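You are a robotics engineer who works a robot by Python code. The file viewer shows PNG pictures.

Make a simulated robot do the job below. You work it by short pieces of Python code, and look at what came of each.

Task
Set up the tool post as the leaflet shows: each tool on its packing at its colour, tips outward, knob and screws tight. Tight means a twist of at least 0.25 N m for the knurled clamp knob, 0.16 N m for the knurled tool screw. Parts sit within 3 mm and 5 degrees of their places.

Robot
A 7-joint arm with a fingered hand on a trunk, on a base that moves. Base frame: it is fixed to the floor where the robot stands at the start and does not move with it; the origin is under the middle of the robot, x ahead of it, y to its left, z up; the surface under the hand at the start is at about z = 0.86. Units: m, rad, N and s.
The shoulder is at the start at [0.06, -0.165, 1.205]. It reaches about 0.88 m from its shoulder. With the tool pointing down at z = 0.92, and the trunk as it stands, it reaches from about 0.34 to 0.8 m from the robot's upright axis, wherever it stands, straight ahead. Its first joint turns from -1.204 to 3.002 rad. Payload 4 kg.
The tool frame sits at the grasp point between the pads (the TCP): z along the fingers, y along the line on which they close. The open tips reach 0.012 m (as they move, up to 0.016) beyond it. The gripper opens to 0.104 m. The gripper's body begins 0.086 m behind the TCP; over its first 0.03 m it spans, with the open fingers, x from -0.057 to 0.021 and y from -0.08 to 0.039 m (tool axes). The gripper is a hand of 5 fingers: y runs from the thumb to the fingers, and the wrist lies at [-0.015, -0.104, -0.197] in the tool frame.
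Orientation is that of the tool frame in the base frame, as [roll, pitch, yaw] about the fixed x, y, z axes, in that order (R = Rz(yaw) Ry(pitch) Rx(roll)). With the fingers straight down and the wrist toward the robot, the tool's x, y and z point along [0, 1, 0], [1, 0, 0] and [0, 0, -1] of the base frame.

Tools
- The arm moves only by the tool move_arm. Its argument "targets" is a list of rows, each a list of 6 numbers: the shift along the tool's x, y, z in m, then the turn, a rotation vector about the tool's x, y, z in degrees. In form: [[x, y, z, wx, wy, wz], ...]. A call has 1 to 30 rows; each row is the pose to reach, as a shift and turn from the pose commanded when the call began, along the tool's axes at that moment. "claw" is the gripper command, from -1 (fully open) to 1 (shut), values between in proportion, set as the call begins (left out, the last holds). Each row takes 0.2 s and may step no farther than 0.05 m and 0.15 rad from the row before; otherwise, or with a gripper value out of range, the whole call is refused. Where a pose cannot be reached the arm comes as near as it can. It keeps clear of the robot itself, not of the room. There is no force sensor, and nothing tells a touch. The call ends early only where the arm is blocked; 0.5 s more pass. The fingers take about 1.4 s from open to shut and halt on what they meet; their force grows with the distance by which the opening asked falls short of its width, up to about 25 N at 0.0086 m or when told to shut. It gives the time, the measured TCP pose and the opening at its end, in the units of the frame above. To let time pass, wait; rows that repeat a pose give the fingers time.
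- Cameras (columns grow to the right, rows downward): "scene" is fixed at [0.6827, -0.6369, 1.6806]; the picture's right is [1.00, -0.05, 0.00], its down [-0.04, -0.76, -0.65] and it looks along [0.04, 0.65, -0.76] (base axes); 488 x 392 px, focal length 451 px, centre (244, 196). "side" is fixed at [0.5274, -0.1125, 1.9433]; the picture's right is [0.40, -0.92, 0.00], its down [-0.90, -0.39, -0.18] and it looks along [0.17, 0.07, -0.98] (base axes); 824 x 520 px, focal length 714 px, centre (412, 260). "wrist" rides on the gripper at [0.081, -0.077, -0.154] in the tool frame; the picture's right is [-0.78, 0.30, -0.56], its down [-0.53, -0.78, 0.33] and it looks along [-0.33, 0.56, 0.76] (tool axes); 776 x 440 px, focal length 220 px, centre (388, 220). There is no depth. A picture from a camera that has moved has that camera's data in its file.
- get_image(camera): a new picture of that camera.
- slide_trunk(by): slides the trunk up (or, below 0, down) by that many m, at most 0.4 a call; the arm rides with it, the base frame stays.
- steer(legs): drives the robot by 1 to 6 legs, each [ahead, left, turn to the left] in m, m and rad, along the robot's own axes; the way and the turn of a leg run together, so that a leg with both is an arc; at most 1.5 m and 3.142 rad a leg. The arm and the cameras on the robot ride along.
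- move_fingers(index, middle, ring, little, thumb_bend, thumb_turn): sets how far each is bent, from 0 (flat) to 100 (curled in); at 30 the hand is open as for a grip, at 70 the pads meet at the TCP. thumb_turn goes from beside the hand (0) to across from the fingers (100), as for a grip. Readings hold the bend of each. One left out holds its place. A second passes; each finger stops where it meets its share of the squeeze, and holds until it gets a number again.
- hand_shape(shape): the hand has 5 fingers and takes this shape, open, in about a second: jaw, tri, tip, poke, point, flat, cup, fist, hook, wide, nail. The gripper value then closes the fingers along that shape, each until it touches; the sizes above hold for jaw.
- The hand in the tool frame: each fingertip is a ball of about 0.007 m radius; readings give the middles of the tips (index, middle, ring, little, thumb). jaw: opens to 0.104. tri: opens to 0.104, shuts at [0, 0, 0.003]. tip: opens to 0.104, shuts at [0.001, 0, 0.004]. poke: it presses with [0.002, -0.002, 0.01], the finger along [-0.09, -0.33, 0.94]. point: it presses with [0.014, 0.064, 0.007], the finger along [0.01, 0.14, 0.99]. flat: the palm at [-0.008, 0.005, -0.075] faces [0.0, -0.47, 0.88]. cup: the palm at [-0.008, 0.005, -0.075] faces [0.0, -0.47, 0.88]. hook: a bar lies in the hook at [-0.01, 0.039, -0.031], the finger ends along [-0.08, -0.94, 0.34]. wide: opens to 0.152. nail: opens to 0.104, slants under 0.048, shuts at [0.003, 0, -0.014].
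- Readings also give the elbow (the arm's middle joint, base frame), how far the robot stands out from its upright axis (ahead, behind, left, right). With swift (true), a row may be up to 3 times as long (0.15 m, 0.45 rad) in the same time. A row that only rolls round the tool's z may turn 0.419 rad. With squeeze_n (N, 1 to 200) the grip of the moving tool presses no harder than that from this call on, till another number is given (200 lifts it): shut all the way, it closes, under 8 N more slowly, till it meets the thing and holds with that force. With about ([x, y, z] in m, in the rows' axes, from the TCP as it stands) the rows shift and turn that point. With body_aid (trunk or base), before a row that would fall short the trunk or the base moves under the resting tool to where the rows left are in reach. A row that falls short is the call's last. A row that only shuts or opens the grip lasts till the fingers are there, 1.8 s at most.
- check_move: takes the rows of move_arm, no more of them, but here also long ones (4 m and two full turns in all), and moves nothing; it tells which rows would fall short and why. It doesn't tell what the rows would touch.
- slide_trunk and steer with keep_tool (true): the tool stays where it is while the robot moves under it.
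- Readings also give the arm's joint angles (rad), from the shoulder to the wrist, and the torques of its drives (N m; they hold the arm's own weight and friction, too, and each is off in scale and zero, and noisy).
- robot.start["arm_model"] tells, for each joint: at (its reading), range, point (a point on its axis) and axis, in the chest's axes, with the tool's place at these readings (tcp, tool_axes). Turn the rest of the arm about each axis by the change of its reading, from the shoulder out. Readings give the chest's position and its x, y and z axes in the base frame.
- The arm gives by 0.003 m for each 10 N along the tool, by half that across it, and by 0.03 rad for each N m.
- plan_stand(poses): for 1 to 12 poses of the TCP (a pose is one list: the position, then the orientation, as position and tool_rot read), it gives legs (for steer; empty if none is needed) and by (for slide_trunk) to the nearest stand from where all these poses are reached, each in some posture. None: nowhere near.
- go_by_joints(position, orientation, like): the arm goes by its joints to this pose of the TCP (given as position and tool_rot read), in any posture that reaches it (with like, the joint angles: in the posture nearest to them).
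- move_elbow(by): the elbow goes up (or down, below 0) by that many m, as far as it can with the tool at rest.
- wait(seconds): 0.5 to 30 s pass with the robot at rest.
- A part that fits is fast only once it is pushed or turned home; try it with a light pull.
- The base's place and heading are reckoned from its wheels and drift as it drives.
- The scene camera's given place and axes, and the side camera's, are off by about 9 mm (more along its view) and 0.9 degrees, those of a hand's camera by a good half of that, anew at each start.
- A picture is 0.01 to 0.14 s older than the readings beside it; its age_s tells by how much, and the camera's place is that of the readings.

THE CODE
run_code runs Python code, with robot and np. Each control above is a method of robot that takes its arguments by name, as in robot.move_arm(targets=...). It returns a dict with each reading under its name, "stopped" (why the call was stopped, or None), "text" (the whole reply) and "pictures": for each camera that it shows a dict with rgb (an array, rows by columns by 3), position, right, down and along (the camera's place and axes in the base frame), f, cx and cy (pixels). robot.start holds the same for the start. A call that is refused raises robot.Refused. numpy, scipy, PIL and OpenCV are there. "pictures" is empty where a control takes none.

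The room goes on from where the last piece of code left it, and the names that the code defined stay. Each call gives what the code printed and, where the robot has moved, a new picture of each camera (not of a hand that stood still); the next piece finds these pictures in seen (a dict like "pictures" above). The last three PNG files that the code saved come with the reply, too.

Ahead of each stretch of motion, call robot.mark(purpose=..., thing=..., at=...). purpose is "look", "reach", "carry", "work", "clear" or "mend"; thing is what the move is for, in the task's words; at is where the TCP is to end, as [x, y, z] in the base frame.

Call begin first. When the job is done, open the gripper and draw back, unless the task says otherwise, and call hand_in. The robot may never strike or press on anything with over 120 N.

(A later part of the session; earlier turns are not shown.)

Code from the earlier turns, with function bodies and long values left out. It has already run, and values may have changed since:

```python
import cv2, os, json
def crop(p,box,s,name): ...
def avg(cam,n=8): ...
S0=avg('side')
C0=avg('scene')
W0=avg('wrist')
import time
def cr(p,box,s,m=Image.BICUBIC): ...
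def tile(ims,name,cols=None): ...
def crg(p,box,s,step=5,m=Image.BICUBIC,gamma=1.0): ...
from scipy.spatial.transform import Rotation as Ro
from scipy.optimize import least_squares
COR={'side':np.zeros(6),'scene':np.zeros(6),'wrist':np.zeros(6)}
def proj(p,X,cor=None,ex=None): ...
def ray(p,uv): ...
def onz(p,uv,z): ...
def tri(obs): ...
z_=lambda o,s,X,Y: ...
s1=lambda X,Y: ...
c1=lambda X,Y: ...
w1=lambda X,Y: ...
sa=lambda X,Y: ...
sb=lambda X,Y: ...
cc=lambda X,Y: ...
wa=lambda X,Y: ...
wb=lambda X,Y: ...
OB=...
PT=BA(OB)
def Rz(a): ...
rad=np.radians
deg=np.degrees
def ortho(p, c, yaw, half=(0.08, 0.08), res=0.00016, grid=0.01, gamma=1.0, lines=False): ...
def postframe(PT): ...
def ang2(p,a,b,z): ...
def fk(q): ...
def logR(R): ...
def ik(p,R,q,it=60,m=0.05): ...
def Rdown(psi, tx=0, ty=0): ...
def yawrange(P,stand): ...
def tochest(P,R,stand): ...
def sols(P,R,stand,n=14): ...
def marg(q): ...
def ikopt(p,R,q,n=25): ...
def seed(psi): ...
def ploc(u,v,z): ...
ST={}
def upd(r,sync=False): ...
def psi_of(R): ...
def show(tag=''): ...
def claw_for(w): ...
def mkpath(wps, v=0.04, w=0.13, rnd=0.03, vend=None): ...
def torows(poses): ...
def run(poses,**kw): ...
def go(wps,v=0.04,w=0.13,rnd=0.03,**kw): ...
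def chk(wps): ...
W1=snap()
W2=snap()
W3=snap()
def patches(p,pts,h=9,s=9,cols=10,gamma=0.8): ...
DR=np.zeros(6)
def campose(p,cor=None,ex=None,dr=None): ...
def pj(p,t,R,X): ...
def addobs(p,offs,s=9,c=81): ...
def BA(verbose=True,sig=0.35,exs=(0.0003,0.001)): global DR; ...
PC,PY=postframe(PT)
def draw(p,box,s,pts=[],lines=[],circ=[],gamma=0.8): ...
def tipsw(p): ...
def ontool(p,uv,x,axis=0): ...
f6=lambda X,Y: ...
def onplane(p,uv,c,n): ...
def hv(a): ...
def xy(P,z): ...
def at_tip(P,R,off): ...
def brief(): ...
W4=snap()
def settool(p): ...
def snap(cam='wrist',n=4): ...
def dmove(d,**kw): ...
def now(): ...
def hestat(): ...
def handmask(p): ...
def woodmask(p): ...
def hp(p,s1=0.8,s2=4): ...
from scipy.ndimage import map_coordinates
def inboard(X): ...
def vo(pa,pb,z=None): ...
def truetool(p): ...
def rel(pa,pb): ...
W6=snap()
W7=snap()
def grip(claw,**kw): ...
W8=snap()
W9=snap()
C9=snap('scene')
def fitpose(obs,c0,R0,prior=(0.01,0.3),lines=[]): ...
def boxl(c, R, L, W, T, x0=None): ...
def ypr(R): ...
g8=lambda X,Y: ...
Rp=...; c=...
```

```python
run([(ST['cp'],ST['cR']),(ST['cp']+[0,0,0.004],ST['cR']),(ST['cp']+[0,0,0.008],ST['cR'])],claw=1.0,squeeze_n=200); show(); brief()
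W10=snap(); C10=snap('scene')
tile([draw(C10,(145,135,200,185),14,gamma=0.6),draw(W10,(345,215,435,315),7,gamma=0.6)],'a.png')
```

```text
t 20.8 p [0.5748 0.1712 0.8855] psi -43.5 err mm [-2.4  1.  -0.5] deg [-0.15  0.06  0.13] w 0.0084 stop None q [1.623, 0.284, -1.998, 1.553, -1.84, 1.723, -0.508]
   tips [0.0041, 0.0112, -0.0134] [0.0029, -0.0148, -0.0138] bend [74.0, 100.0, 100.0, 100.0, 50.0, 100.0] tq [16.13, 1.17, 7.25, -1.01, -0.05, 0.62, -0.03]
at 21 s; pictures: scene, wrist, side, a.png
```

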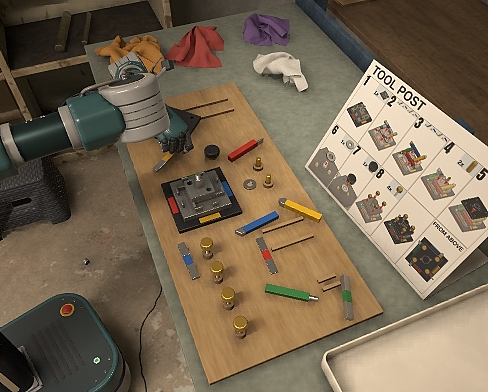

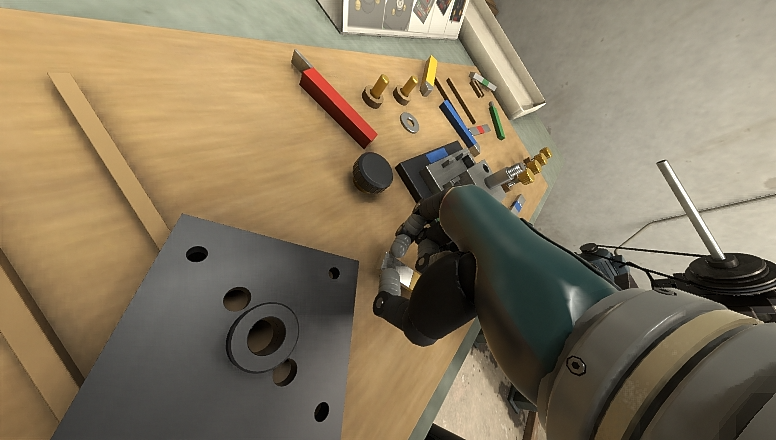

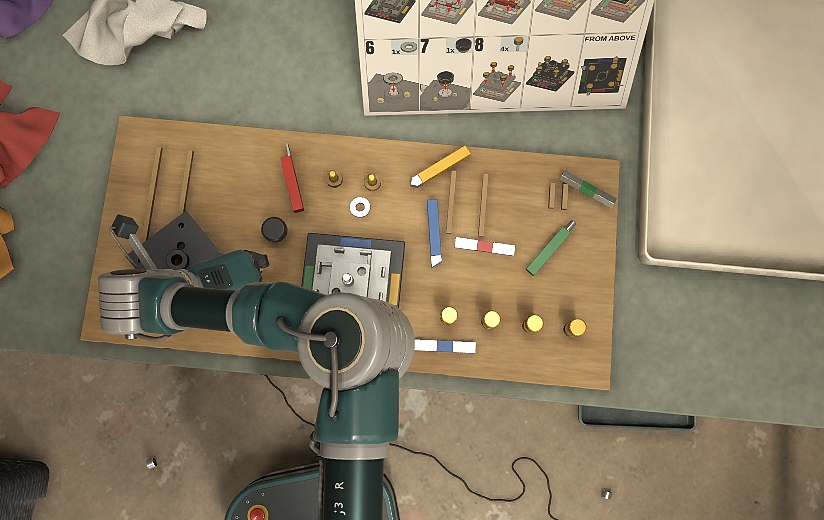

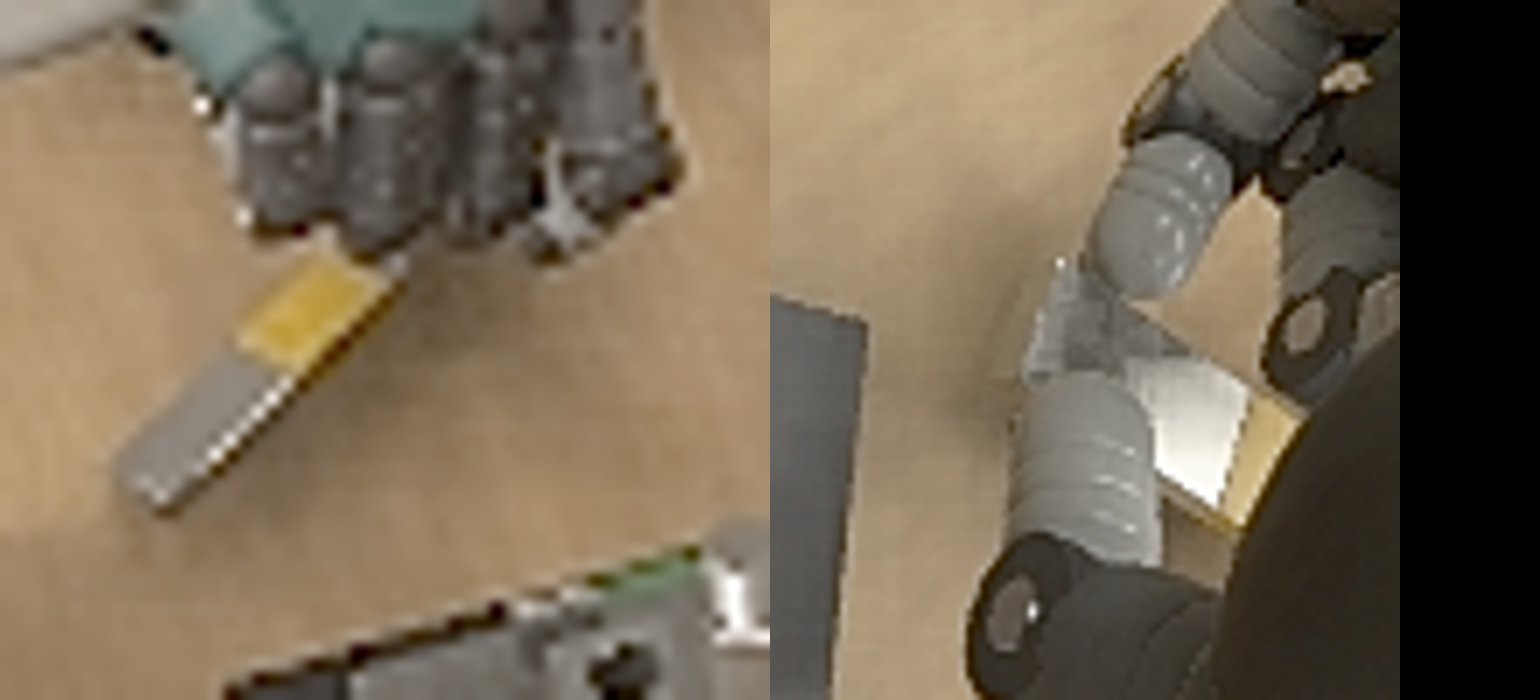

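```python
Rs=Rdown(deg(PY)-90)
tg=at_tip(ploc(0.063,-0.0365,0.94),Rs,[0.003,-0.001,0])
chk([(xy(ST['cp'],0.99),ST['cR']),(xy(tg,0.99),Rs),(tg,Rs)])
go([(xy(ST['cp'],0.935),ST['cR']),(xy(ST['cp']*0.75+tg*0.25,0.995),Rdown(-51)),(xy(tg,0.995),Rs),(tg,Rs)],v=0.03,rnd=0.025); show(); brief()
W11=snap(); C11=snap('scene'); S11=snap('side')
tile([draw(C11,(160,140,270,240),8,gamma=0.6),draw(W11,(310,200,470,360),5,gamma=0.6)],'a.png')
```

```text
every row is in reach
fingertips at the last pose, as now bent (base frame): [[0.703, -0.011, 0.954], [0.686, -0.001, 1.0], [0.67, -0.004, 1.006], [0.659, -0.006, 1.011], [0.694, 0.014, 0.955]]
 t 23.7 p [ 0.6957 -0.0018  0.9408] psi -72.9 err mm [-1.5  0.2  0.8] deg [-0.02  0.17 -0.3 ] w 0.0083 stop None q [1.813, 0.665, -2.143, 1.513, -1.662, 1.733, -0.497]
   tips [0.0041, 0.0112, -0.0134] [0.0029, -0.0148, -0.0138] bend [74.0, 100.0, 100.0, 100.0, 50.0, 100.0] tq [15.22, -1.13, 6.85, -1.69, -0.06, 0.54, 0.06]
at 24 s; pictures: scene, wrist, side, a.png
```

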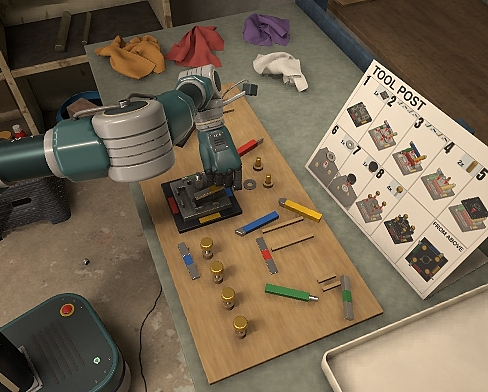

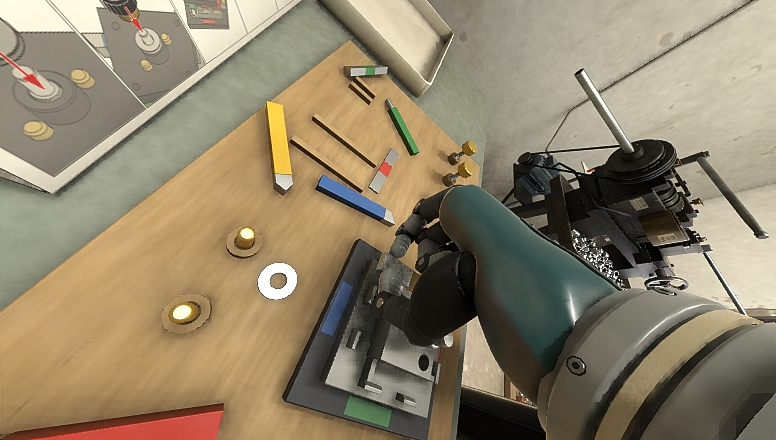

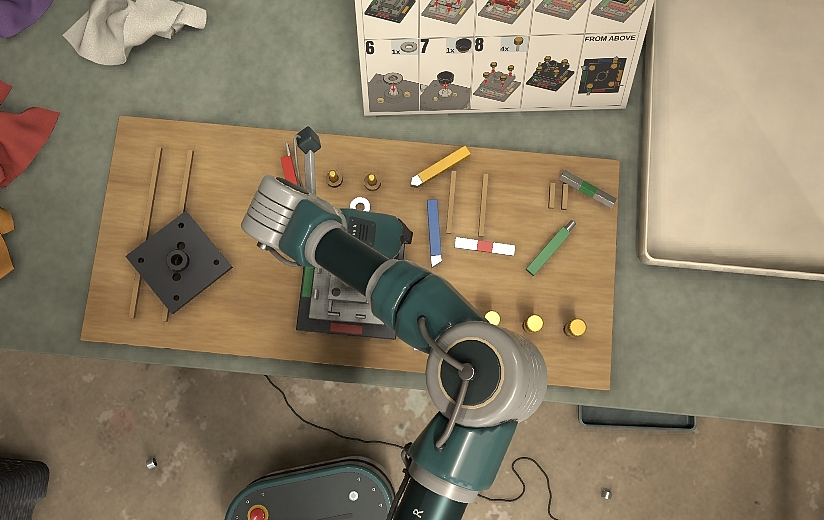

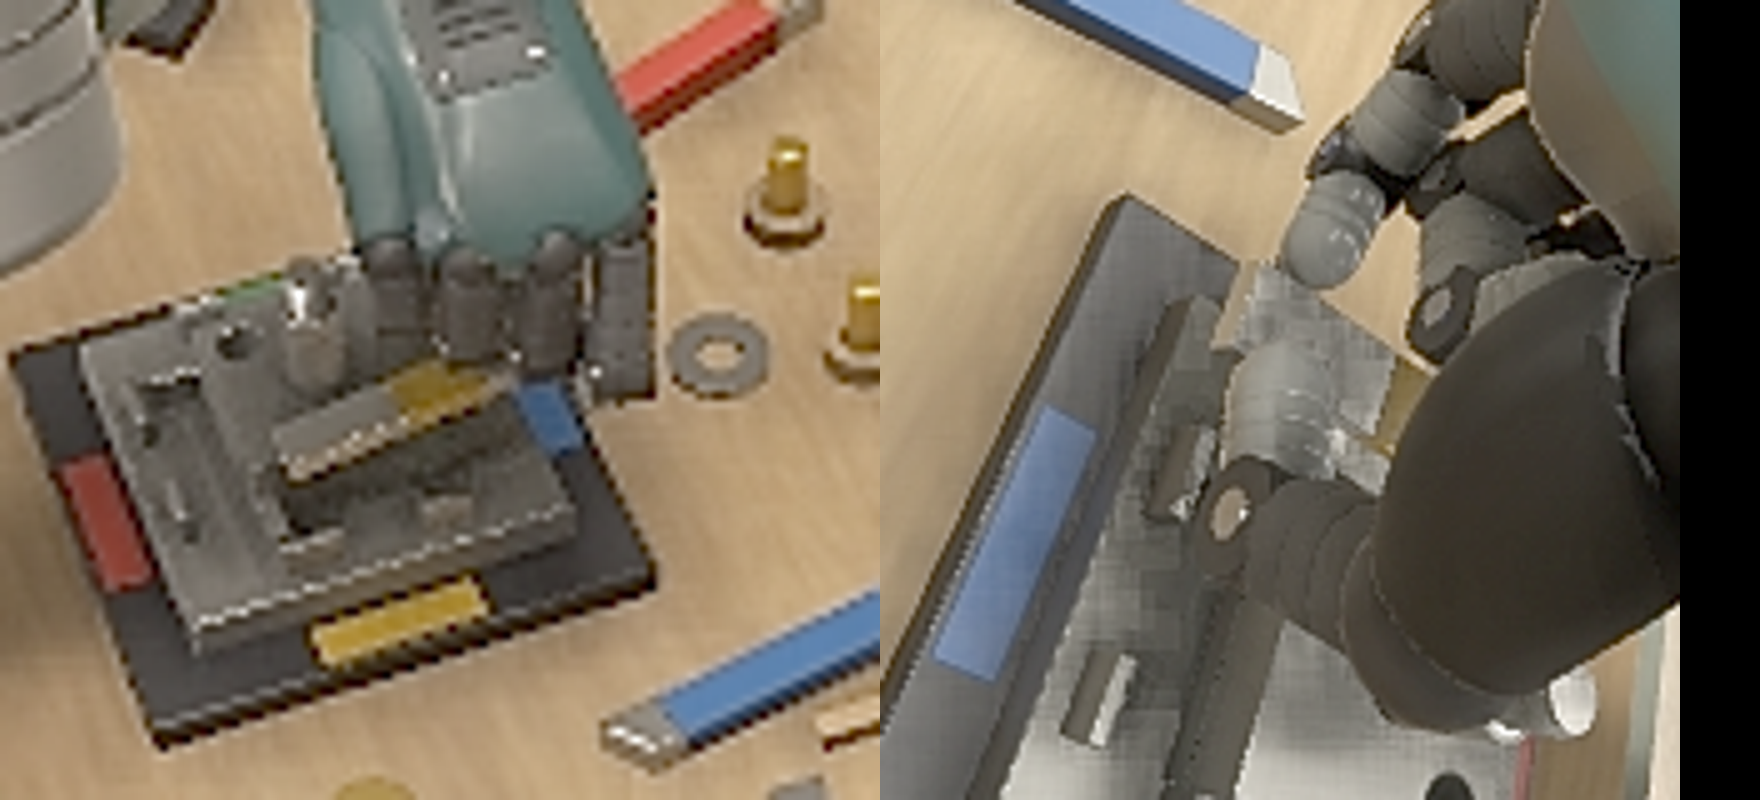

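```python
PM=dict(hb=73.5,zb=-14.,hs=55.5,hc=28.,zc=24.5,p0=59.,p1=72.,pl=23.,ho=16.9,hr=6.3,tb=10.,zs=64.5,rs=6.)
def post_edges(M):
    E=[] # (points Nx3 mm, tag)
    def seg(a,b,tag,n=None):
        a=np.array(a,float);b=np.array(b,float); n=n or max(3,int(np.linalg.norm(b-a)/3)); t=(np.arange(n)+0.5)/n
        return (a+(b-a)*t[:,None],np.tile((b-a)/np.linalg.norm(b-a),(n,1)),tag)
    for k in range(4):
        R=Rz(k*np.pi/2); L=[seg([M['hb'],-70,M['zb']],[M['hb'],70,M['zb']],'b',40),seg([M['hs'],-52,0],[M['hs'],52,0],'s',32),
          seg([M['p0'],-20,M['zb']],[M['p0'],20,M['zb']],'p0',14),seg([M['p1'],-20,M['zb']],[M['p1'],20,M['zb']],'p1',14),
          seg([61,M['pl'],M['zb']],[70,M['pl'],M['zb']],'pl',5),seg([61,-M['pl'],M['zb']],[70,-M['pl'],M['zb']],'pl',5),
          seg([M['hc'],-25,M['zc']],[M['hc'],25,M['zc']],'c',14)]
        E+=[(X@R.T,T@R.T,t,k) for X,T,t in L]
    a=np.linspace(0,2*np.pi,16,endpoint=False); C=np.c_[np.cos(a),np.sin(a),0*a]; T=np.c_[-np.sin(a),np.cos(a),0*a]
    for s in (1,-1): E.append((C*M['hr']+[s*M['ho'],-s*M['ho'],M['zc']],T,'h',0))
    X=np.concatenate([e[0] for e in E])/1000; T=np.concatenate([e[1] for e in E]); tag=np.concatenate([[e[2]]*len(e[0]) for e in E]); side=np.concatenate([[e[3]]*len(e[0]) for e in E])
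    return X,T,tag,side
OCC=[([-55,-55,-13.5],[55,55,-0.3]),([-27.5,-27.5,0],[27.5,27.5,24]),([-9,-9,24.6],[9,9,65])]
def occluded(X,cam,boxes,pad=0.0):
    d=cam-X; o=np.zeros(len(X),bool)
    for lo,hi in boxes:
        lo=np.array(lo)/1000-pad;hi=np.array(hi)/1000+pad
        with np.errstate(divide='ignore',invalid='ignore'):
            t1=(lo-X)/d;t2=(hi-X)/d
        tn=np.minimum(t1,t2).max(1); tf=np.maximum(t1,t2).min(1); o|=(tn<tf)&(tf>0)&(tn>0.002)
    return o
def findedges(p,X,T,rng_=2.5,thr=5):
    u=proj(p,X); u2=proj(p,X+T*1e-4); t=(u2-u); t/=np.linalg.norm(t,axis=1)[:,None]+1e-12; n=np.c_[-t[:,1],t[:,0]]
    s=np.arange(-rng_-1,rng_+1.01,0.25); im=p['rgb'].astype(np.float32)
    P=u[:,None,None,:]+s[None,:,None,None]*n[:,None,None,:]+np.array([-1,0,1.])[None,None,:,None]*t[:,None,None,:]-0.5
    V=cv2.remap(im,P[...,0].reshape(len(u),-1).astype(np.float32),P[...,1].reshape(len(u),-1).astype(np.float32),cv2.INTER_LINEAR).reshape(len(u),len(s),3,3).mean(2)
    Gm=np.linalg.norm(V[:,4:]-V[:,:-4],axis=2)/np.sqrt(3); sc=s[2:-2]
    k=np.argmax(Gm*np.exp(-0.5*(sc/(rng_*0.9))**2),1); off=np.zeros(len(u)); g=Gm[np.arange(len(u)),k]
    for i in range(len(u)):
        a=k[i]
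        while a+1<len(sc) and Gm[i,a+1]>Gm[i,a]: a+=1
        while a>0 and Gm[i,a-1]>Gm[i,a]: a-=1
        if a<1 or a>len(sc)-2: g[i]=0; continue
        lo,hi=max(0,a-4),min(len(sc),a+5); w=np.clip(Gm[i,lo:hi]-0.5*Gm[i,a],0,None); off[i]=(w*sc[lo:hi]).sum()/(w.sum()+1e-9)
    H,W=im.shape[:2]; ok=(g>thr)&(u[:,0]>4)&(u[:,0]<W-4)&(u[:,1]>4)&(u[:,1]<H-4)
    return u+off[:,None]*n,n,ok,g
def toW(X,pc=None,py=None): return (PC if pc is None else pc)+X@Rz(PY if py is None else py).T
def post_meas(p,rng_=2.5,tags=None,boxes=None):
    X,T,tag,side=post_edges(PM); t,R=campose(p); cam=(t-PC)@Rz(PY); Xw=toW(X)
    ok=~occluded(X,cam,(boxes or OCC),0.0002)&((Xw-t)@R[:,2]>0.03)
    nrm=np.array([[np.cos(k*np.pi/2),np.sin(k*np.pi/2),0] for k in side]); front=((cam-X)*nrm).sum(1)/np.linalg.norm(cam-X,axis=1)
    pxmm=p['f']/np.linalg.norm(cam-X,axis=1)/1000
    ok&=~((tag=='b')&(front>0.0)); ok&=~((tag=='c')&(front<0.15)); ok&=~((tag=='p1')&(pxmm<0.9))
    if tags: ok&=np.isin(tag,tags)
    uv,n,good,g=findedges(p,Xw,T@Rz(PY).T,rng_); ok&=good
    if p['name']=='wrist': ok&=map_coordinates(handmask(p),[uv[:,1],uv[:,0]],order=0)>0
    i=np.nonzero(ok)[0]; return i,uv[i],n[i]
def locate(p,rngs=(3,2,1.5),sig=0.3,pri=(0.001,0.002),**kw):
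    X=toW(post_edges(PM)[0]); ex=p.get('ex',np.zeros(6)).copy(); p['ex']=ex
    for rg in rngs:
        i,uv,n=post_meas(p,rg,**kw)
        f=lambda e:np.r_[((proj(p,X[i],ex=e)-uv)*n).sum(1)/sig/2,e/np.repeat(pri,3)]
        s=least_squares(f,p['ex'],loss='cauchy',f_scale=0.7,x_scale=0.001); p['ex']=s.x
    r=s.fun[:-6]*sig*2; print('  locate n',len(i),'med',round(np.median(abs(r)),2),'ex',np.round(s.x*1000,1))
def postlines(M=None):
    M=M or PM; sq=lambda h,z:[toW(np.array([a*h,b*h,z])/1000) for a,b in [(1,1),(1,-1),(-1,-1),(-1,1),(1,1)]]
    L=[sq(M['hb'],M['zb']),sq(M['hs'],0),sq(M['hc'],M['zc'])]
    for k in range(4): L.append([toW(Rz(k*np.pi/2)@np.array([a,b,M['zb']])/1000) for a,b in [(M['p0'],M['pl']),(M['p1'],M['pl']),(M['p1'],-M['pl']),(M['p0'],-M['pl']),(M['p0'],M['pl'])]])
    return L
locate(W11)
tile([draw(W11,(275,225,475,440),5,lines=postlines(),gamma=0.7)],'a.png')
tile(patches(W11,{k:PT[k] for k in ['bBG','sBG','bBY','sRG','hRG','stud','wash','pkR','pkG','pin1','pin2','sc3','sc4','sc2']},h=20,s=5),'b.png',7)
tile(patches(W4,{k:PT[k] for k in ['bBG','sBG','bBY','hBY','pkB','stud','wash','pkR','pin1','pin2','tp1','tp2','tp3','tpc']},h=20,s=5),'c.png',7)
```

```text
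locate n 166 med 0.26 ex [-4.6  3.9  3.3  0.4 17.   1.2]
at 24 s; pictures: a.png, b.png, c.png
```

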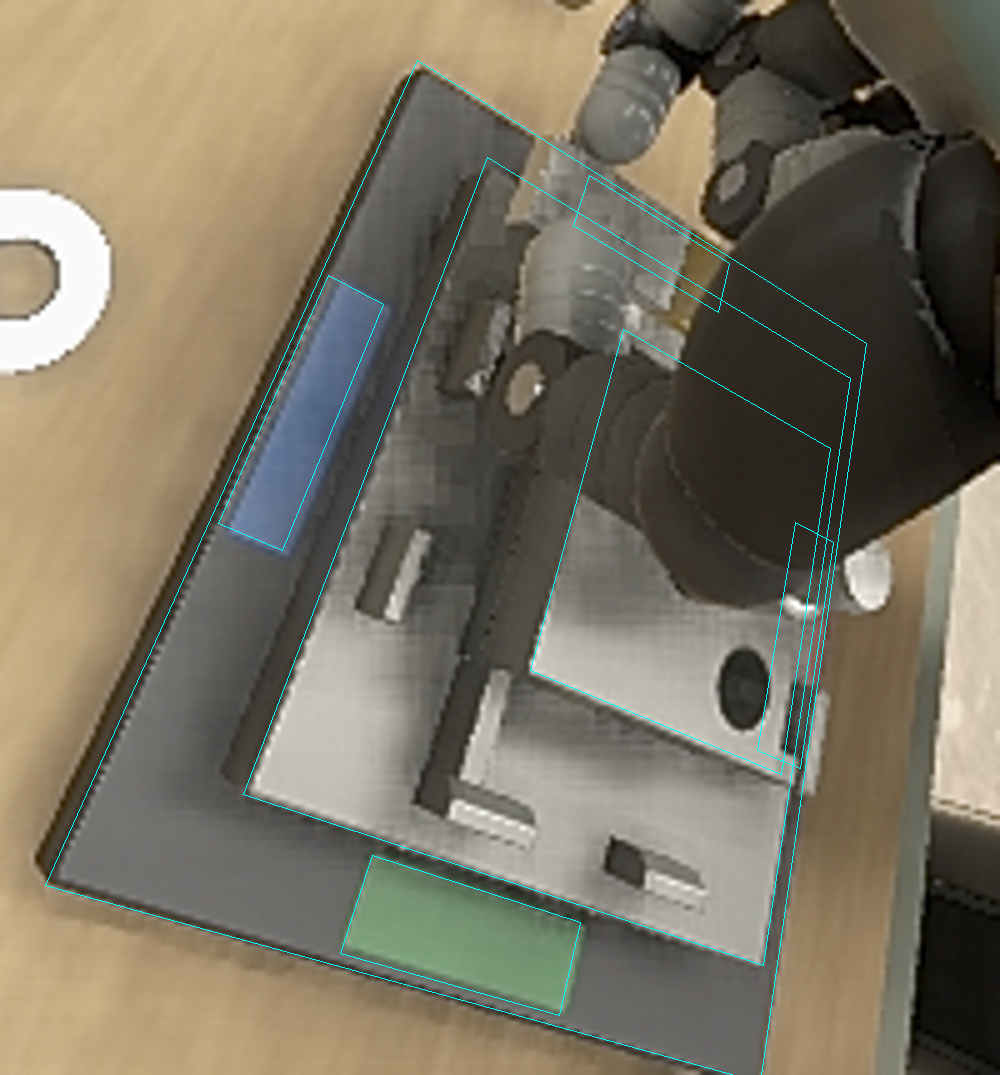

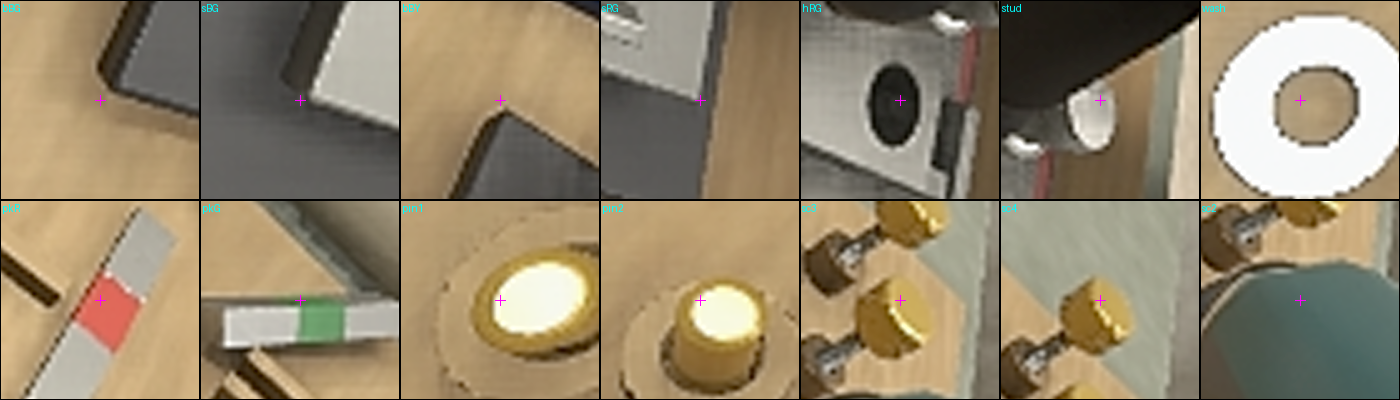

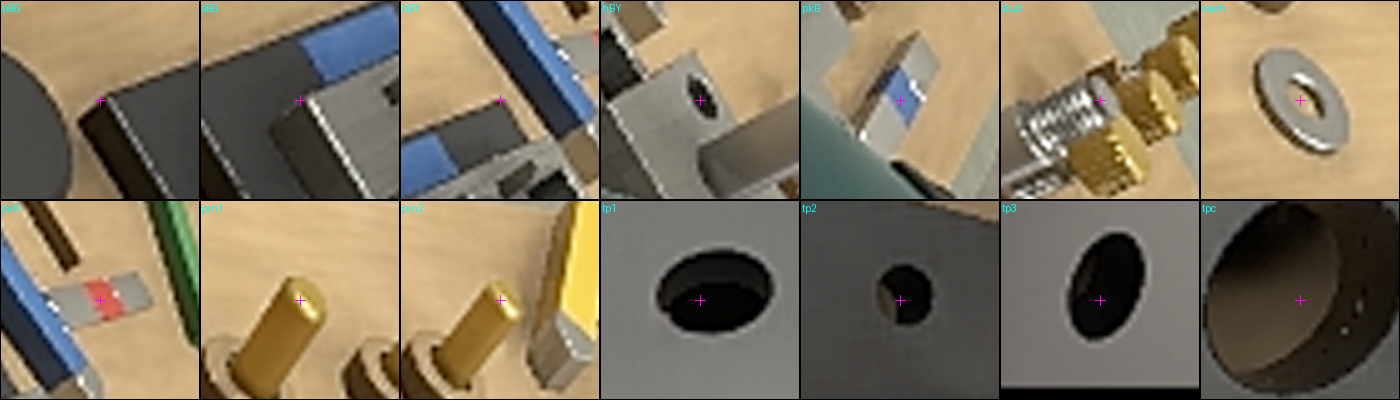

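```python
addobs(W11,{'bBG':(116,92),'sBG':(310,96),'bBY':(507,108),'sRG':(701,100),'hRG':(894,104),'stud':(1096,116),'wash':(1316,105),'pkR':(107,313),'pkG':(321,322),'pin1':(539,298),'pin2':(724,313)},5,100)
addobs(W4,{'bBG':(104,93),'sBG':(309,91),'bBY':(503,100),'hBY':(703,97),'pkB':(904,93),'wash':(1305,99),'pkR':(104,298),'pin1':(306,298),'pin2':(505,299),'tp1':(714,291),'tp2':(905,294),'tp3':(1106,286)},5,100)
W11['ex']=np.zeros(6)
BA(exs=(0.0008,0.0015)); PC,PY=postframe(PT); print(PC,deg(PY))
for k in ['bBG','bBY','bRY','bRG','sBG','sBY','sRY','sRG','hBY','hRG','stud','wash','pkR','pkY','pkB']: print(k,(PT[k]-PC)@Rz(PY)*1000)
tile([draw(W11,(275,225,475,440),5,lines=postlines(),gamma=0.7)],'a.png')
```

```text
wrist [-0.7303 -3.6558  0.2119  2.9036 -0.2624 -3.051 ] +- [2.0781 1.4698 2.7063 2.5166 2.2698 2.7332]
DR [  0.3334   2.2204   0.0469  -0.008   -0.0369 -26.3414]
 ex [ 0.1081 -0.2881 -0.2896  0.129   0.0013 -0.4775]
 ex [-0.207   0.1081 -0.1734 -0.1896  0.1778 -0.099 ]
 ex [-0.2964 -0.3319  0.2361 -0.239   0.5745  1.2364]
 ex [ 0.8427 -0.479   0.2447  0.1144  0.7732  0.2276]
 ex [-0.5756  0.5395  0.1057  0.8553 -0.4038 -0.8898]
 ex [ 0.1345  0.2284 -0.1178 -0.3906 -1.2011 -0.2096]
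bBG [0.6774 0.1084 0.883 ] [0.9 1.  3.5] [0.1, 0.2, 0.2, 0.3, 0.2, 0.4, 0.5, 0.7]
bBY [ 0.7203 -0.0335  0.883 ] [1.  1.1 3.6] [0.1, 0.6, 0.1, 0.1, 0.4, 0.4]
bRY [ 0.579  -0.0759  0.8842] [1.  1.  3.7] [0.5, 0.2, 0.1, 0.4]
bRG [0.5362 0.0659 0.8827] [0.9 0.9 3.7] [0.4, 0.4, 0.2, 0.2]
sBG [0.6655 0.085  0.8973] [0.9 0.9 3.5] [0.2, 0.1, 0.4, 0.1, 0.4, 0.7, 0.1, 0.8]
sBY [ 0.6971 -0.0214  0.8979] [1.1 1.1 3.8] [0.3, 0.3, 0.3]
sRY [ 0.5911 -0.0532  0.8971] [1.  0.9 3.7] [0.1, 0.2, 0.3, 0.1]
sRG [0.5588 0.0527 0.8968] [0.8 0.8 3.6] [0.2, 0.1, 0.1, 0.3, 0.2]
hBY [0.6488 0.0045 0.9213] [0.9 1.  3.5] [0.3, 0.1, 0.2, 0.0]
hRG [0.607  0.0273 0.9208] [0.8 0.9 3.5] [0.2, 0.2, 0.1, 0.1, 0.1]
stud [0.6275 0.0163 0.9619] [0.9 0.9 3.5] [0.5, 0.7, 0.5, 0.1, 0.5]
wash [0.7466 0.0519 0.8746] [1.  1.1 3.6] [0.2, 0.4, 0.1, 0.5, 0.2, 0.3, 0.2, 0.3]
pkY [0.5522 0.1446 0.8775] [0.9 0.9 3.6] [0.1, 0.2, 0.2, 0.1, 0.3]
pkR [ 0.7611 -0.1494  0.8751] [1.3 1.3 3.7] [0.3, 0.3, 0.2, 0.2, 0.1, 0.5, 0.2]
pkG [ 0.9014 -0.2645  0.8838] [1.8 1.8 3.8] [0.8, 0.8, 0.2, 0.5, 0.8, 0.9]
pkB [ 0.5965 -0.1488  0.8792] [1.2 1.1 3.6] [0.2, 0.1, 0.3, 0.7]
sc1 [ 0.6375 -0.1373  0.9213] [1.1 1.1 3.6] [0.2, 0.1, 0.1, 0.2]
sc2 [ 0.655  -0.1961  0.9217] [1.3 1.2 3.6] [0.0, 0.1, 0.3, 0.2]
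sc3 [ 0.6731 -0.2553  0.9212] [1.4 1.3 3.7] [0.2, 0.1, 0.6, 0.2]
sc4 [ 0.6904 -0.3142  0.9213] [1.6 1.5 3.8] [0.2, 0.2, 0.3]
pin1 [0.7728 0.1064 0.9039] [1.1 1.1 3.5] [0.1, 0.2, 0.3, 0.6, 0.0, 0.1, 0.2, 0.3]
pin2 [0.7901 0.0491 0.9038] [1.1 1.2 3.6] [0.1, 0.4, 0.3, 0.3, 0.2, 0.4, 0.2, 0.2]
knob [0.6617 0.156  0.898 ] [1.  1.  3.6] [0.5, 0.3, 0.4, 0.3, 0.5, 0.3]
tp1 [0.6146 0.2896 0.8917] [1.1 1.1 3.6] [0.1, 0.2, 0.1, 0.2, 0.1, 0.1, 0.1]
tp2 [0.5836 0.2182 0.8858] [1.  1.  3.6] [0.2, 0.3, 0.1, 0.1, 0.2, 0.1, 0.2]
tp3 [0.5119 0.2491 0.89  ] [1.  1.  3.6] [0.3, 0.1, 0.1, 0.4, 0.2, 0.1]
tp4 [0.5431 0.3205 0.8958] [1.2 1.2 3.6] [0.2, 0.2, 0.1, 0.2, 0.3, 0.1]
tpc [0.5636 0.2682 0.9046] [1.1 1.  3.6] [0.3, 0.1, 0.2, 0.1, 0.1, 0.1]
[0.6281 0.0158 0.8973] 16.77001609201585
bBG [ 73.9475  74.4809 -14.3158]
bBY [ 74.0647 -73.8393 -14.3171]
bRY [-73.4719 -73.652  -13.0794]
bRG [-73.5253  74.5111 -14.6161]
sBG [55.73   55.4835  0.059 ]
sBY [ 55.3382 -55.4937   0.6   ]
sRY [-55.3043 -55.3456  -0.1754]
sRG [-55.7639  55.3558  -0.4836]
hBY [ 16.5743 -16.7385  23.994 ]
hRG [-16.9077  17.126   23.4777]
stud [-0.4117  0.6136 64.6615]
wash [123.8578   0.4038 -22.6726]
pkR [  79.6914 -196.5473  -22.2071]
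pkY [-35.5419 145.2849 -19.7691]
pkB [ -77.7973 -148.4516  -18.06  ]
at 24 s; pictures: a.png
```

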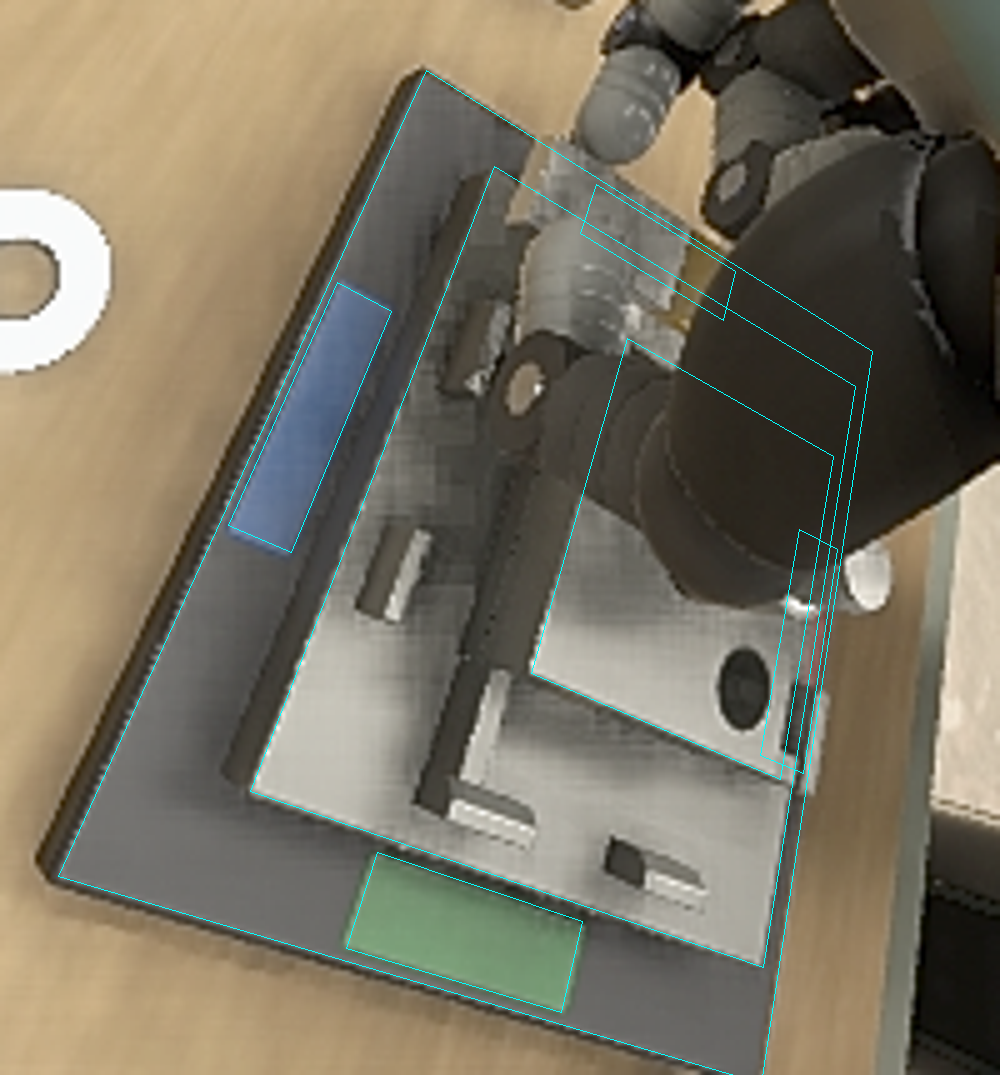

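```python
FREE=['hb','zb','hs','hc','zc','p0','p1','pl','ho','hr']
PM.update(hb=74,zc=24)
EV=[S0,C0,W0,W1,W2,W3,W4,W11]
def BA2(rounds=(2,1.5),sig=0.45,exs=(0.0008,0.0015),free=FREE,extra=None):
    global DR,PC,PY
    names=list(OB); views=list(EV)
    for n in names:
        for p,uv in OB[n]:
            if not any(p is v for v in views): views.append(p)
    wv=[v for v in views if v['name']=='wrist']
    idx=[[i for i,n in enumerate(names) for p,uv in OB[n] if p is v] for v in views]
    uvs=[np.array([uv for n in names for p,uv in OB[n] if p is v]) for v in views]
    cams=['side','scene','wrist']
    sg={'side':[.005,.005,.009,.009,.009,.009],'scene':[.005,.005,.009,.009,.009,.009],'wrist':[.003,.003,.005,.005,.005,.005]}
    o1=28+len(free); o=o1+6*len(wv)
    for rg in rounds:
        ms=[post_meas(v,rg,boxes=v.get('occ')) if any(v is e for e in EV) else None for v in views]
        cache={}
        def f(x):
            cor={c:x[6*i:6*i+6] for i,c in enumerate(cams)}; dr=x[18:24]; ex=x[o1:o].reshape(-1,6); X=x[o:].reshape(-1,3); r=[]; k=0
            key=x[28:o1].tobytes()
            if key not in cache: cache[key]=post_edges({**PM,**dict(zip(free,x[28:o1]*1000))})[0]
            E=toW(cache[key],x[24:27],x[27])
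            for v,ii,uv,m in zip(views,idx,uvs,ms):
                e=None
                if v['name']=='wrist': e=ex[k]; k+=1
                t,R=campose(v,cor,e,dr)
                if len(ii): r.append(((pj(v,t,R,X[ii])-uv)/sig).ravel())
                if m is not None: r.append(((pj(v,t,R,E[m[0]])-m[1])*m[2]).sum(1)/0.4)
            for c in cams: r.append(cor[c]/sg[c])
            r.append(dr/[.02,.02,.0003,.0005,.0005,.05]); r.append((ex/np.repeat(exs,3)).ravel())
            if extra: r.append(extra(cor,x))
            return np.concatenate(r)
        x0=np.concatenate([COR[c] for c in cams]+[DR,PC,[PY],[PM[k]/1000 for k in free]]+[v.get('ex',np.zeros(6)) for v in wv]+[PT[n] for n in names])
        s=least_squares(f,x0,loss='soft_l1',f_scale=1,x_scale=0.001,max_nfev=25); x=s.x
        for i,c in enumerate(cams): COR[c]=x[6*i:6*i+6].copy()
        DR=x[18:24].copy(); PC=x[24:27].copy(); PY=x[27]; PM.update({k:round(float(a*1000),2) for k,a in zip(free,x[28:o1])})
        for k,v in enumerate(wv): v['ex']=x[o1+6*k:o1+6+6*k].copy()
        PT.update(dict(zip(names,x[o:].reshape(-1,3))))
    sd=np.sqrt(np.diag(np.linalg.inv(s.jac.T@s.jac)))
    print('wrist',COR['wrist']*1000,'+-',sd[12:18]*1000); print('PC',PC,deg(PY),'+-',sd[24:28]*1000); print(PM,np.round(sd[28:o1]*1000,2))
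    for v in wv: print(' ex',np.round(v['ex']*1000,1))
t0=time.time(); BA2(); print(time.time()-t0)
crg(W11,(335,320,445,420),12,gamma=0.7).save('a.png')
```

```text
wrist [-0.8674 -5.0868 -0.0972 -0.0474  2.6189 -4.7238] +- [2.2199 1.668  2.8999 2.448  1.9147 3.1815]
PC [0.6282 0.0155 0.8979] 16.762043390702214 +- [0.943  0.8982 3.8452 4.0727]
{'hb': 74.47, 'zb': -13.86, 'hs': 55.51, 'hc': 27.9, 'zc': 24.2, 'p0': 57.97, 'p1': 71.34, 'pl': 23.59, 'ho': 16.97, 'hr': 6.24, 'tb': 10.0, 'zs': 64.5, 'rs': 6.0} [0.24 0.16 0.18 0.23 0.2  0.2  0.27 0.1  0.1  0.08]
 ex [ 0.4 -0.3 -1.2 -0.3 -0.2 -0.5]
 ex [-0.6  0.3  0.4  0.5 -0.5 -0.5]
 ex [-0.3 -0.4  0.2 -0.1  0.1  1.1]
 ex [ 0.7 -0.3  0.3  0.7  0.7  0.5]
 ex [ 0.3  0.3 -0.3 -0.1 -0.8 -0.7]
 ex [-0.5  0.2  0.1 -0.8  0.9 -0.2]
2.555342435836792
at 24 s; pictures: a.png
```

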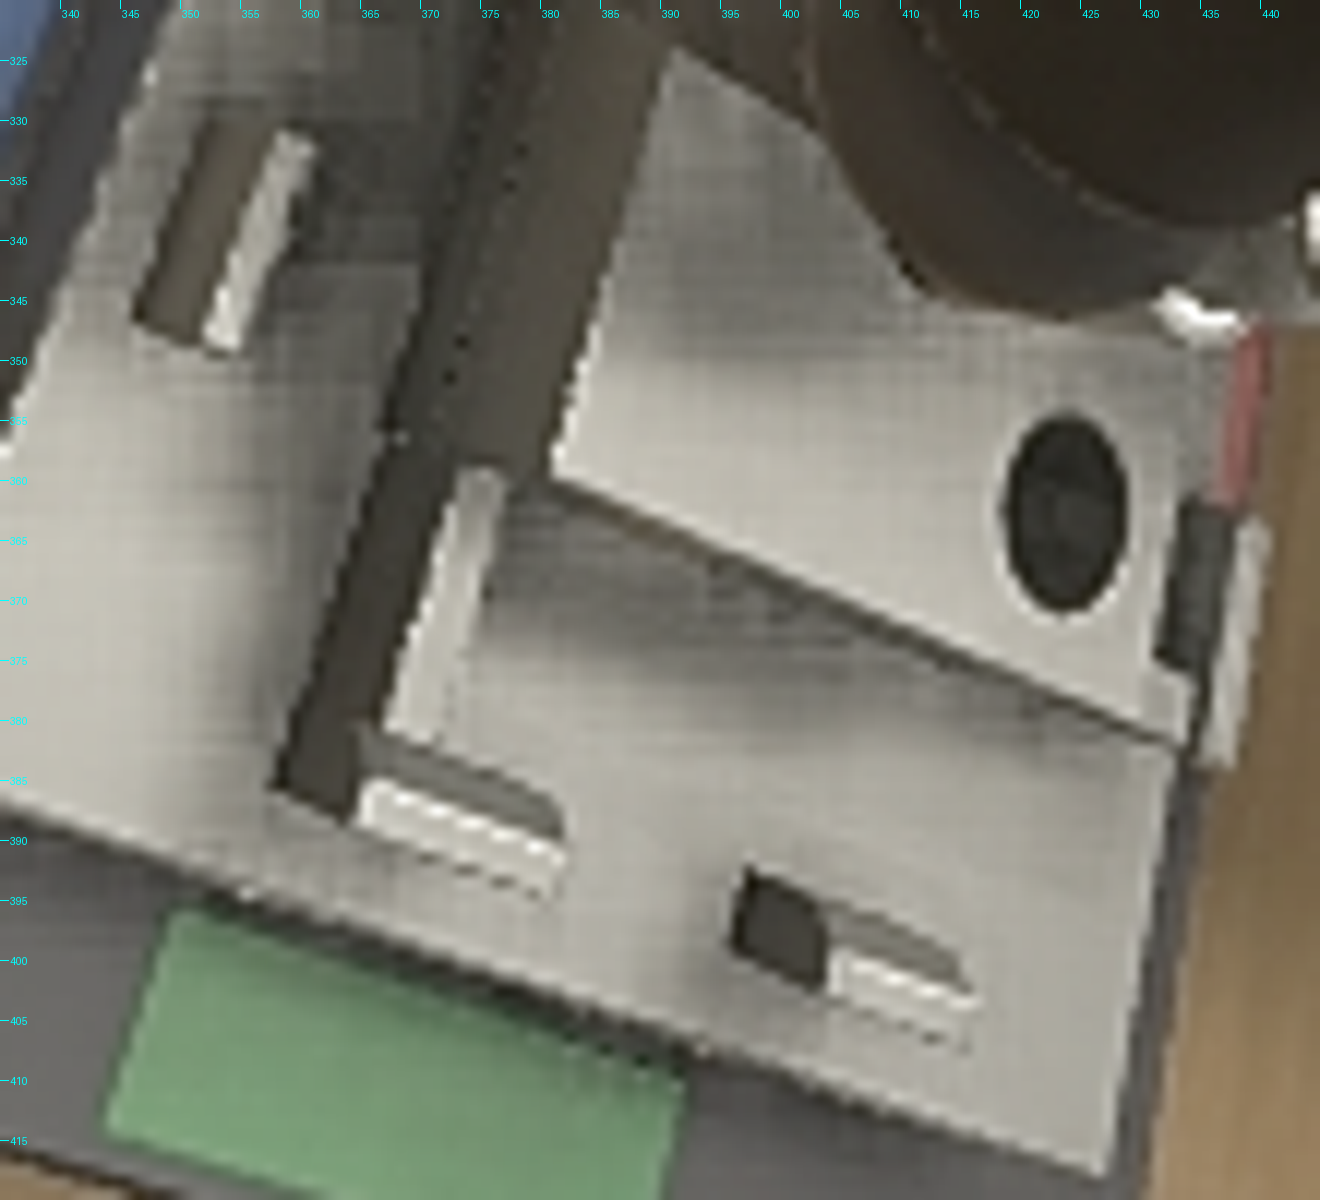

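```python
def toP(X): return (np.asarray(X)-PC)@Rz(PY)*1000
def onP(p,uv,axis,val):
    t,d=ray(p,uv); t=toP(t); d=d@Rz(PY); return t+d*(val-t[axis])/d[axis]
f12=lambda X,Y:(335+X/12,320+Y/12)
a=onP(W11,f12(748,865),2,0); b=onP(W11,f12(728,953),2,0); print('fence2 foot',a,b)
u0=(a[0]+b[0])/2
for uv in [(812,893),(835,945),(825,997)]: print(' profile',onP(W11,f12(*uv),0,u0))
a=onP(W11,f12(272,787),2,0); print('fence1 foot',a)
for uv in [(350,827),(368,778),(382,727),(463,465)]: print(' stop',onP(W11,f12(*uv),0,a[0]))
h=onP(W11,f12(463,465),0,a[0])[2]
print('stop top inner',onP(W11,f12(505,478),2,h),onP(W11,f12(440,740),2,h))
print('f1 end',onP(W11,f12(567,852),2,h),onP(W11,f12(553,897),2,h),'f2 end',onP(W11,f12(980,997),2,h),onP(W11,f12(967,1048),2,h))
print('core foot',onP(W11,f12(380,437),2,0), onP(W11,f12(420,265),2,0))
tile([crg(C11,(185,175,235,215),16,gamma=0.6),crg(W11,(370,240,430,300),11,gamma=0.8)],'a.png')
```

```text
fence2 foot [-14.6453  44.8297   0.    ] [-14.6654  50.2435   0.    ]
 profile [-14.6554  44.7848   7.8932]
 profile [-14.6554  47.0264  11.5687]
 profile [-14.6554  50.0184  11.6741]
fence1 foot [27.0223 49.9954  0.    ]
 stop [27.0223 49.9067 11.2454]
 stop [27.0223 47.1122 11.6331]
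 stop [27.0223 44.2702 11.471 ]
 stop [27.0223 28.5958 11.7411]
stop top inner [23.3733 28.3438 11.7411] [22.4906 43.8238 11.7411]
f1 end [10.0779 47.2178 11.7411] [10.254  49.7955 11.7411] f2 end [-28.8103  46.9953  11.7411] [-28.4753  50.07    11.7411]
core foot [27.271  28.4125  0.    ] [28.4981 17.0952  0.    ]
at 24 s; pictures: a.png
```

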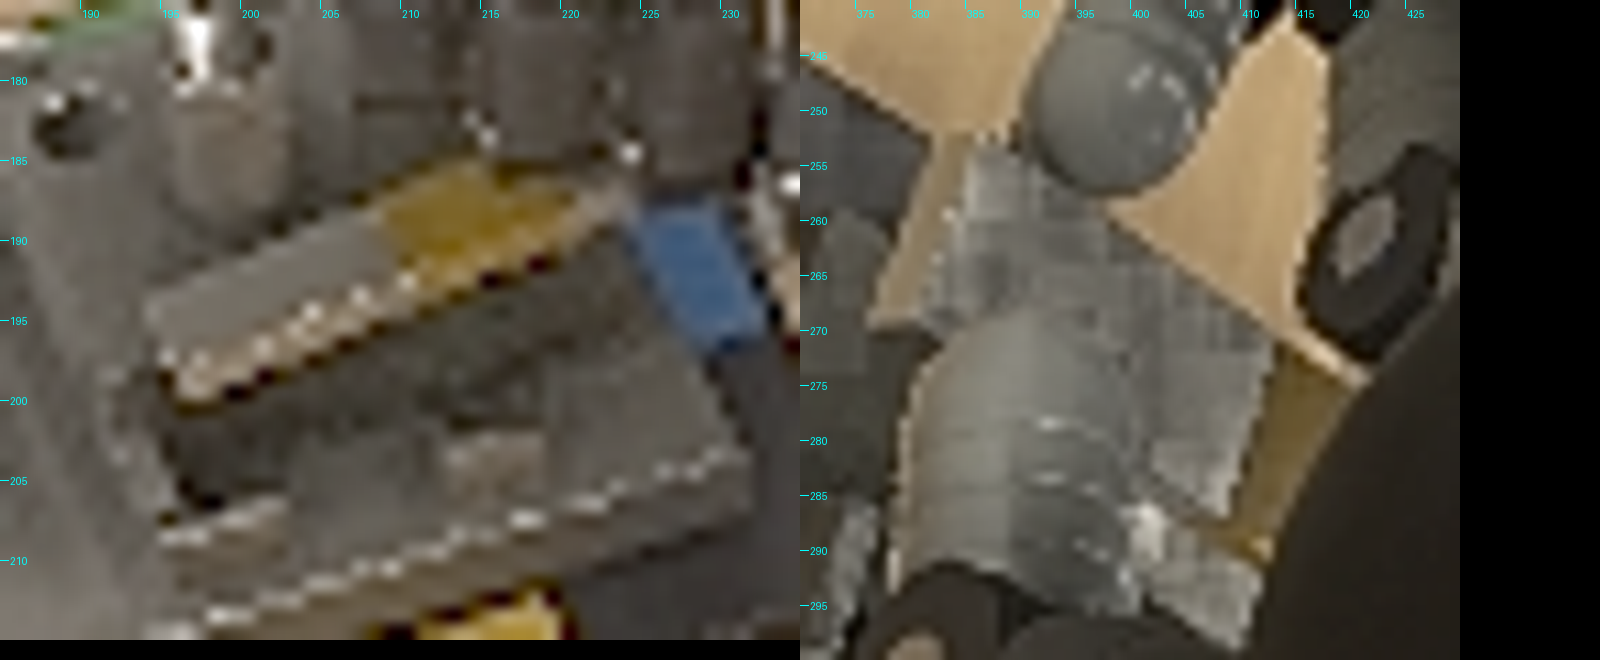

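```python
a16=lambda X,Y:(185+X/16,175+Y/16); b11=lambda X,Y:(370+(X-800)/11,240+Y/11)
obs=[(C11,[-.046,.008,0],a16(143,298)),(C11,[-.046,-.008,0],a16(170,365)),(C11,[-.012,.008,0],a16(380,208)),(C11,[-.012,-.008,0],a16(415,280)),
(W11,[.046,-.008,0],b11(975,140)),(W11,[.046,.008,0],b11(918,312)),(W11,[.012,-.008,0],b11(1275,342)),(W11,[.012,.008,0],b11(1227,520))]
c,Rp=fitpose(obs,toW(np.array([0.026,-0.0365,0.05])),Rz(PY))
print(toP(c),ypr(Rz(PY).T@Rp)); print('butt',toP(c+Rp@[-.046,0,0]),'end',toP(c+Rp@[.046,0,0]))
tp,tR=truetool(W11); print('tool',toP(tp),ypr(Rz(PY).T@tR@np.diag([1,-1,-1])),'cmd',toP(ST['cp']),'tips',toP(tp+W11['tips'][[0,4]]@tR.T))
tile([draw(C11,(185,175,235,215),16,lines=boxl(c,Rp,.092,.016,.005),gamma=0.6),draw(W11,(370,240,430,300),11,lines=boxl(c,Rp,.092,.016,.005))],'a.png')
```

```text
res [-0.6 -0.2  0.2  0.9 -0.9 -0.7 -0.4 -0.   0.2 -1.3 -0.4  0.8 -0.3 -0.5  0.1  0.5] sd mm [0.3 0.4 0.4] deg [1.6 0.7 0.4]
[ 24.5069 -35.2975  46.0228] [ 1.31 -7.71  0.79]
butt [-21.0654 -36.3418  39.8525] end [ 70.0793 -34.2532  52.1931]
tool [ 58.8416 -36.1479  43.0022] [ 0.25  0.07 -0.01] cmd [ 61.0977 -36.6678  42.1121] tips [[ 63.0078 -47.3284  56.3981]
 [ 61.6932 -21.3339  56.7972]]
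at 24 s; pictures: a.png
```

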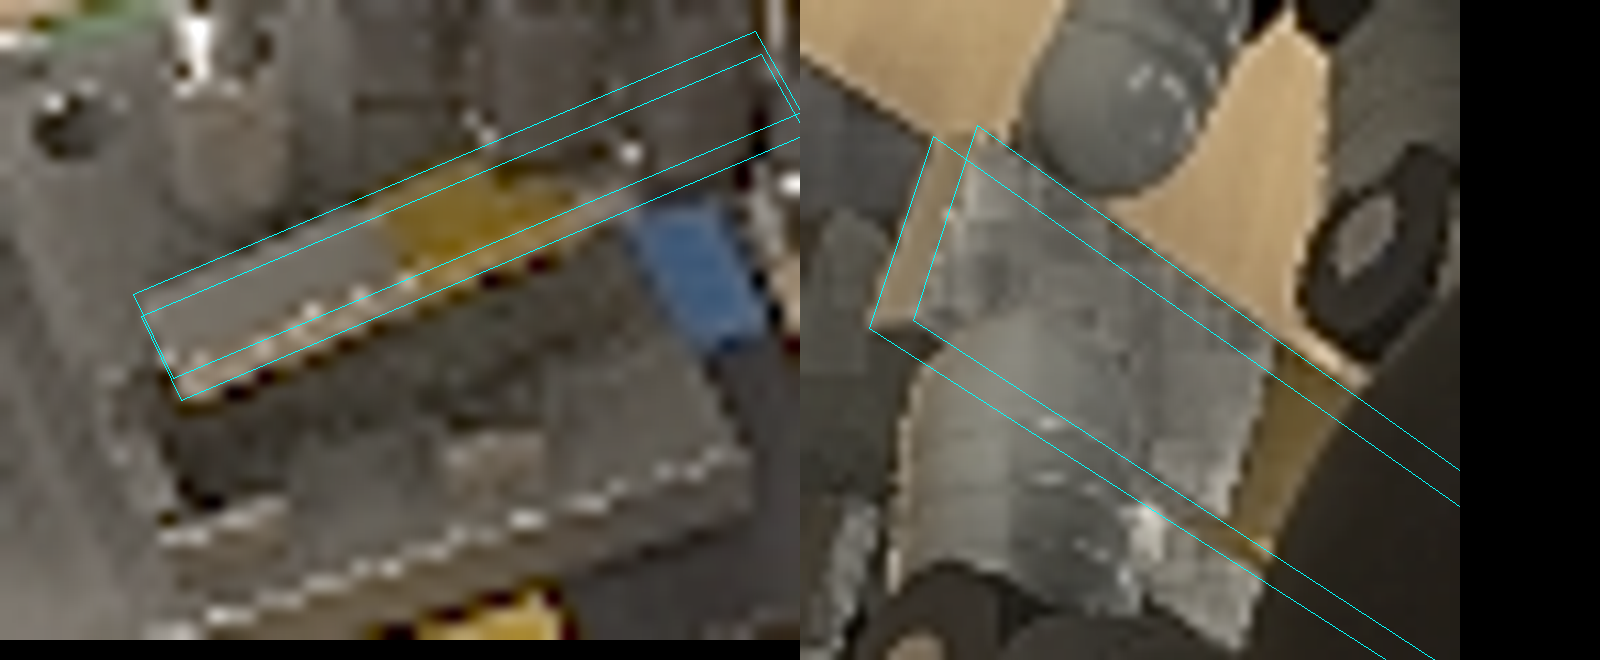

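```python
def dP(u,v,z): return Rz(PY)@np.array([u,v,z],float)/1000
def rot_about(p,R,piv,dR): return piv+dR@(p-piv),dR@R
piv=ST['cp']+ST['cR']@[0.0035,-0.0018,-0.008]
p1,R1=rot_about(ST['cp'],ST['cR'],piv,Rz(rad(-1.2)))
go([(p1+dP(1.5,-3.0,-7),R1),(p1+dP(1.5,-3.0,-18),R1),(p1+dP(1.5,-2.3,-28),R1),(p1+dP(1.2,-2.0,-39),R1)],v=0.009,rnd=0.004); show(); brief()
W12=snap(); C12=snap('scene'); print(vo(W11,W12)); tp,tR=truetool(W12); print('tool',toP(tp),ypr(Rz(PY).T@tR@np.diag([1,-1,-1])),'cmd',toP(ST['cp']))
def slotlines(k):
    # k: 0 blue, 1 green, 2 red, 3 yellow
    f=lambda a,b,z:toW(Rz(k*np.pi/2)@np.array([a,b,z])/1000)
    L=[[f(47,a,11.7),f(47,b,11.7),f(50,b,11.7),f(50,a,11.7),f(47,a,11.7)] for a,b in ((-27,-10),(14.6,28.6))]
    L.append([f(28,-27,11.7),f(45,-27,11.7),f(45,-23,11.7),f(28,-23,11.7),f(28,-27,11.7)])
    return L
tile([draw(C12,(185,175,240,220),16,gamma=0.6),draw(W12,(360,230,440,310),9,gamma=0.7)],'a.png')
```

```text
t 25.3 p [ 0.6985 -0.0019  0.902 ] psi -74.1 err mm [-0.4  1.6  1. ] deg [ 0.09 -0.   -0.24] w 0.0083 stop None q [1.735, 0.644, -2.154, 1.466, -1.684, 1.681, -0.469]
   tips [0.0041, 0.0112, -0.0134] [0.0029, -0.0148, -0.0138] bend [74.0, 100.0, 100.0, 100.0, 50.0, 100.0] tq [15.89, 0.25, 6.62, -0.49, 0.03, 0.51, -0.07]
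(np.int64(13365), np.float64(0.89))
tool [ 60.2245 -37.3831   4.2823] [-0.98  0.1   0.04] cmd [ 62.2607 -38.5942   3.1121]
at 25 s; pictures: scene, wrist, side, a.png
```

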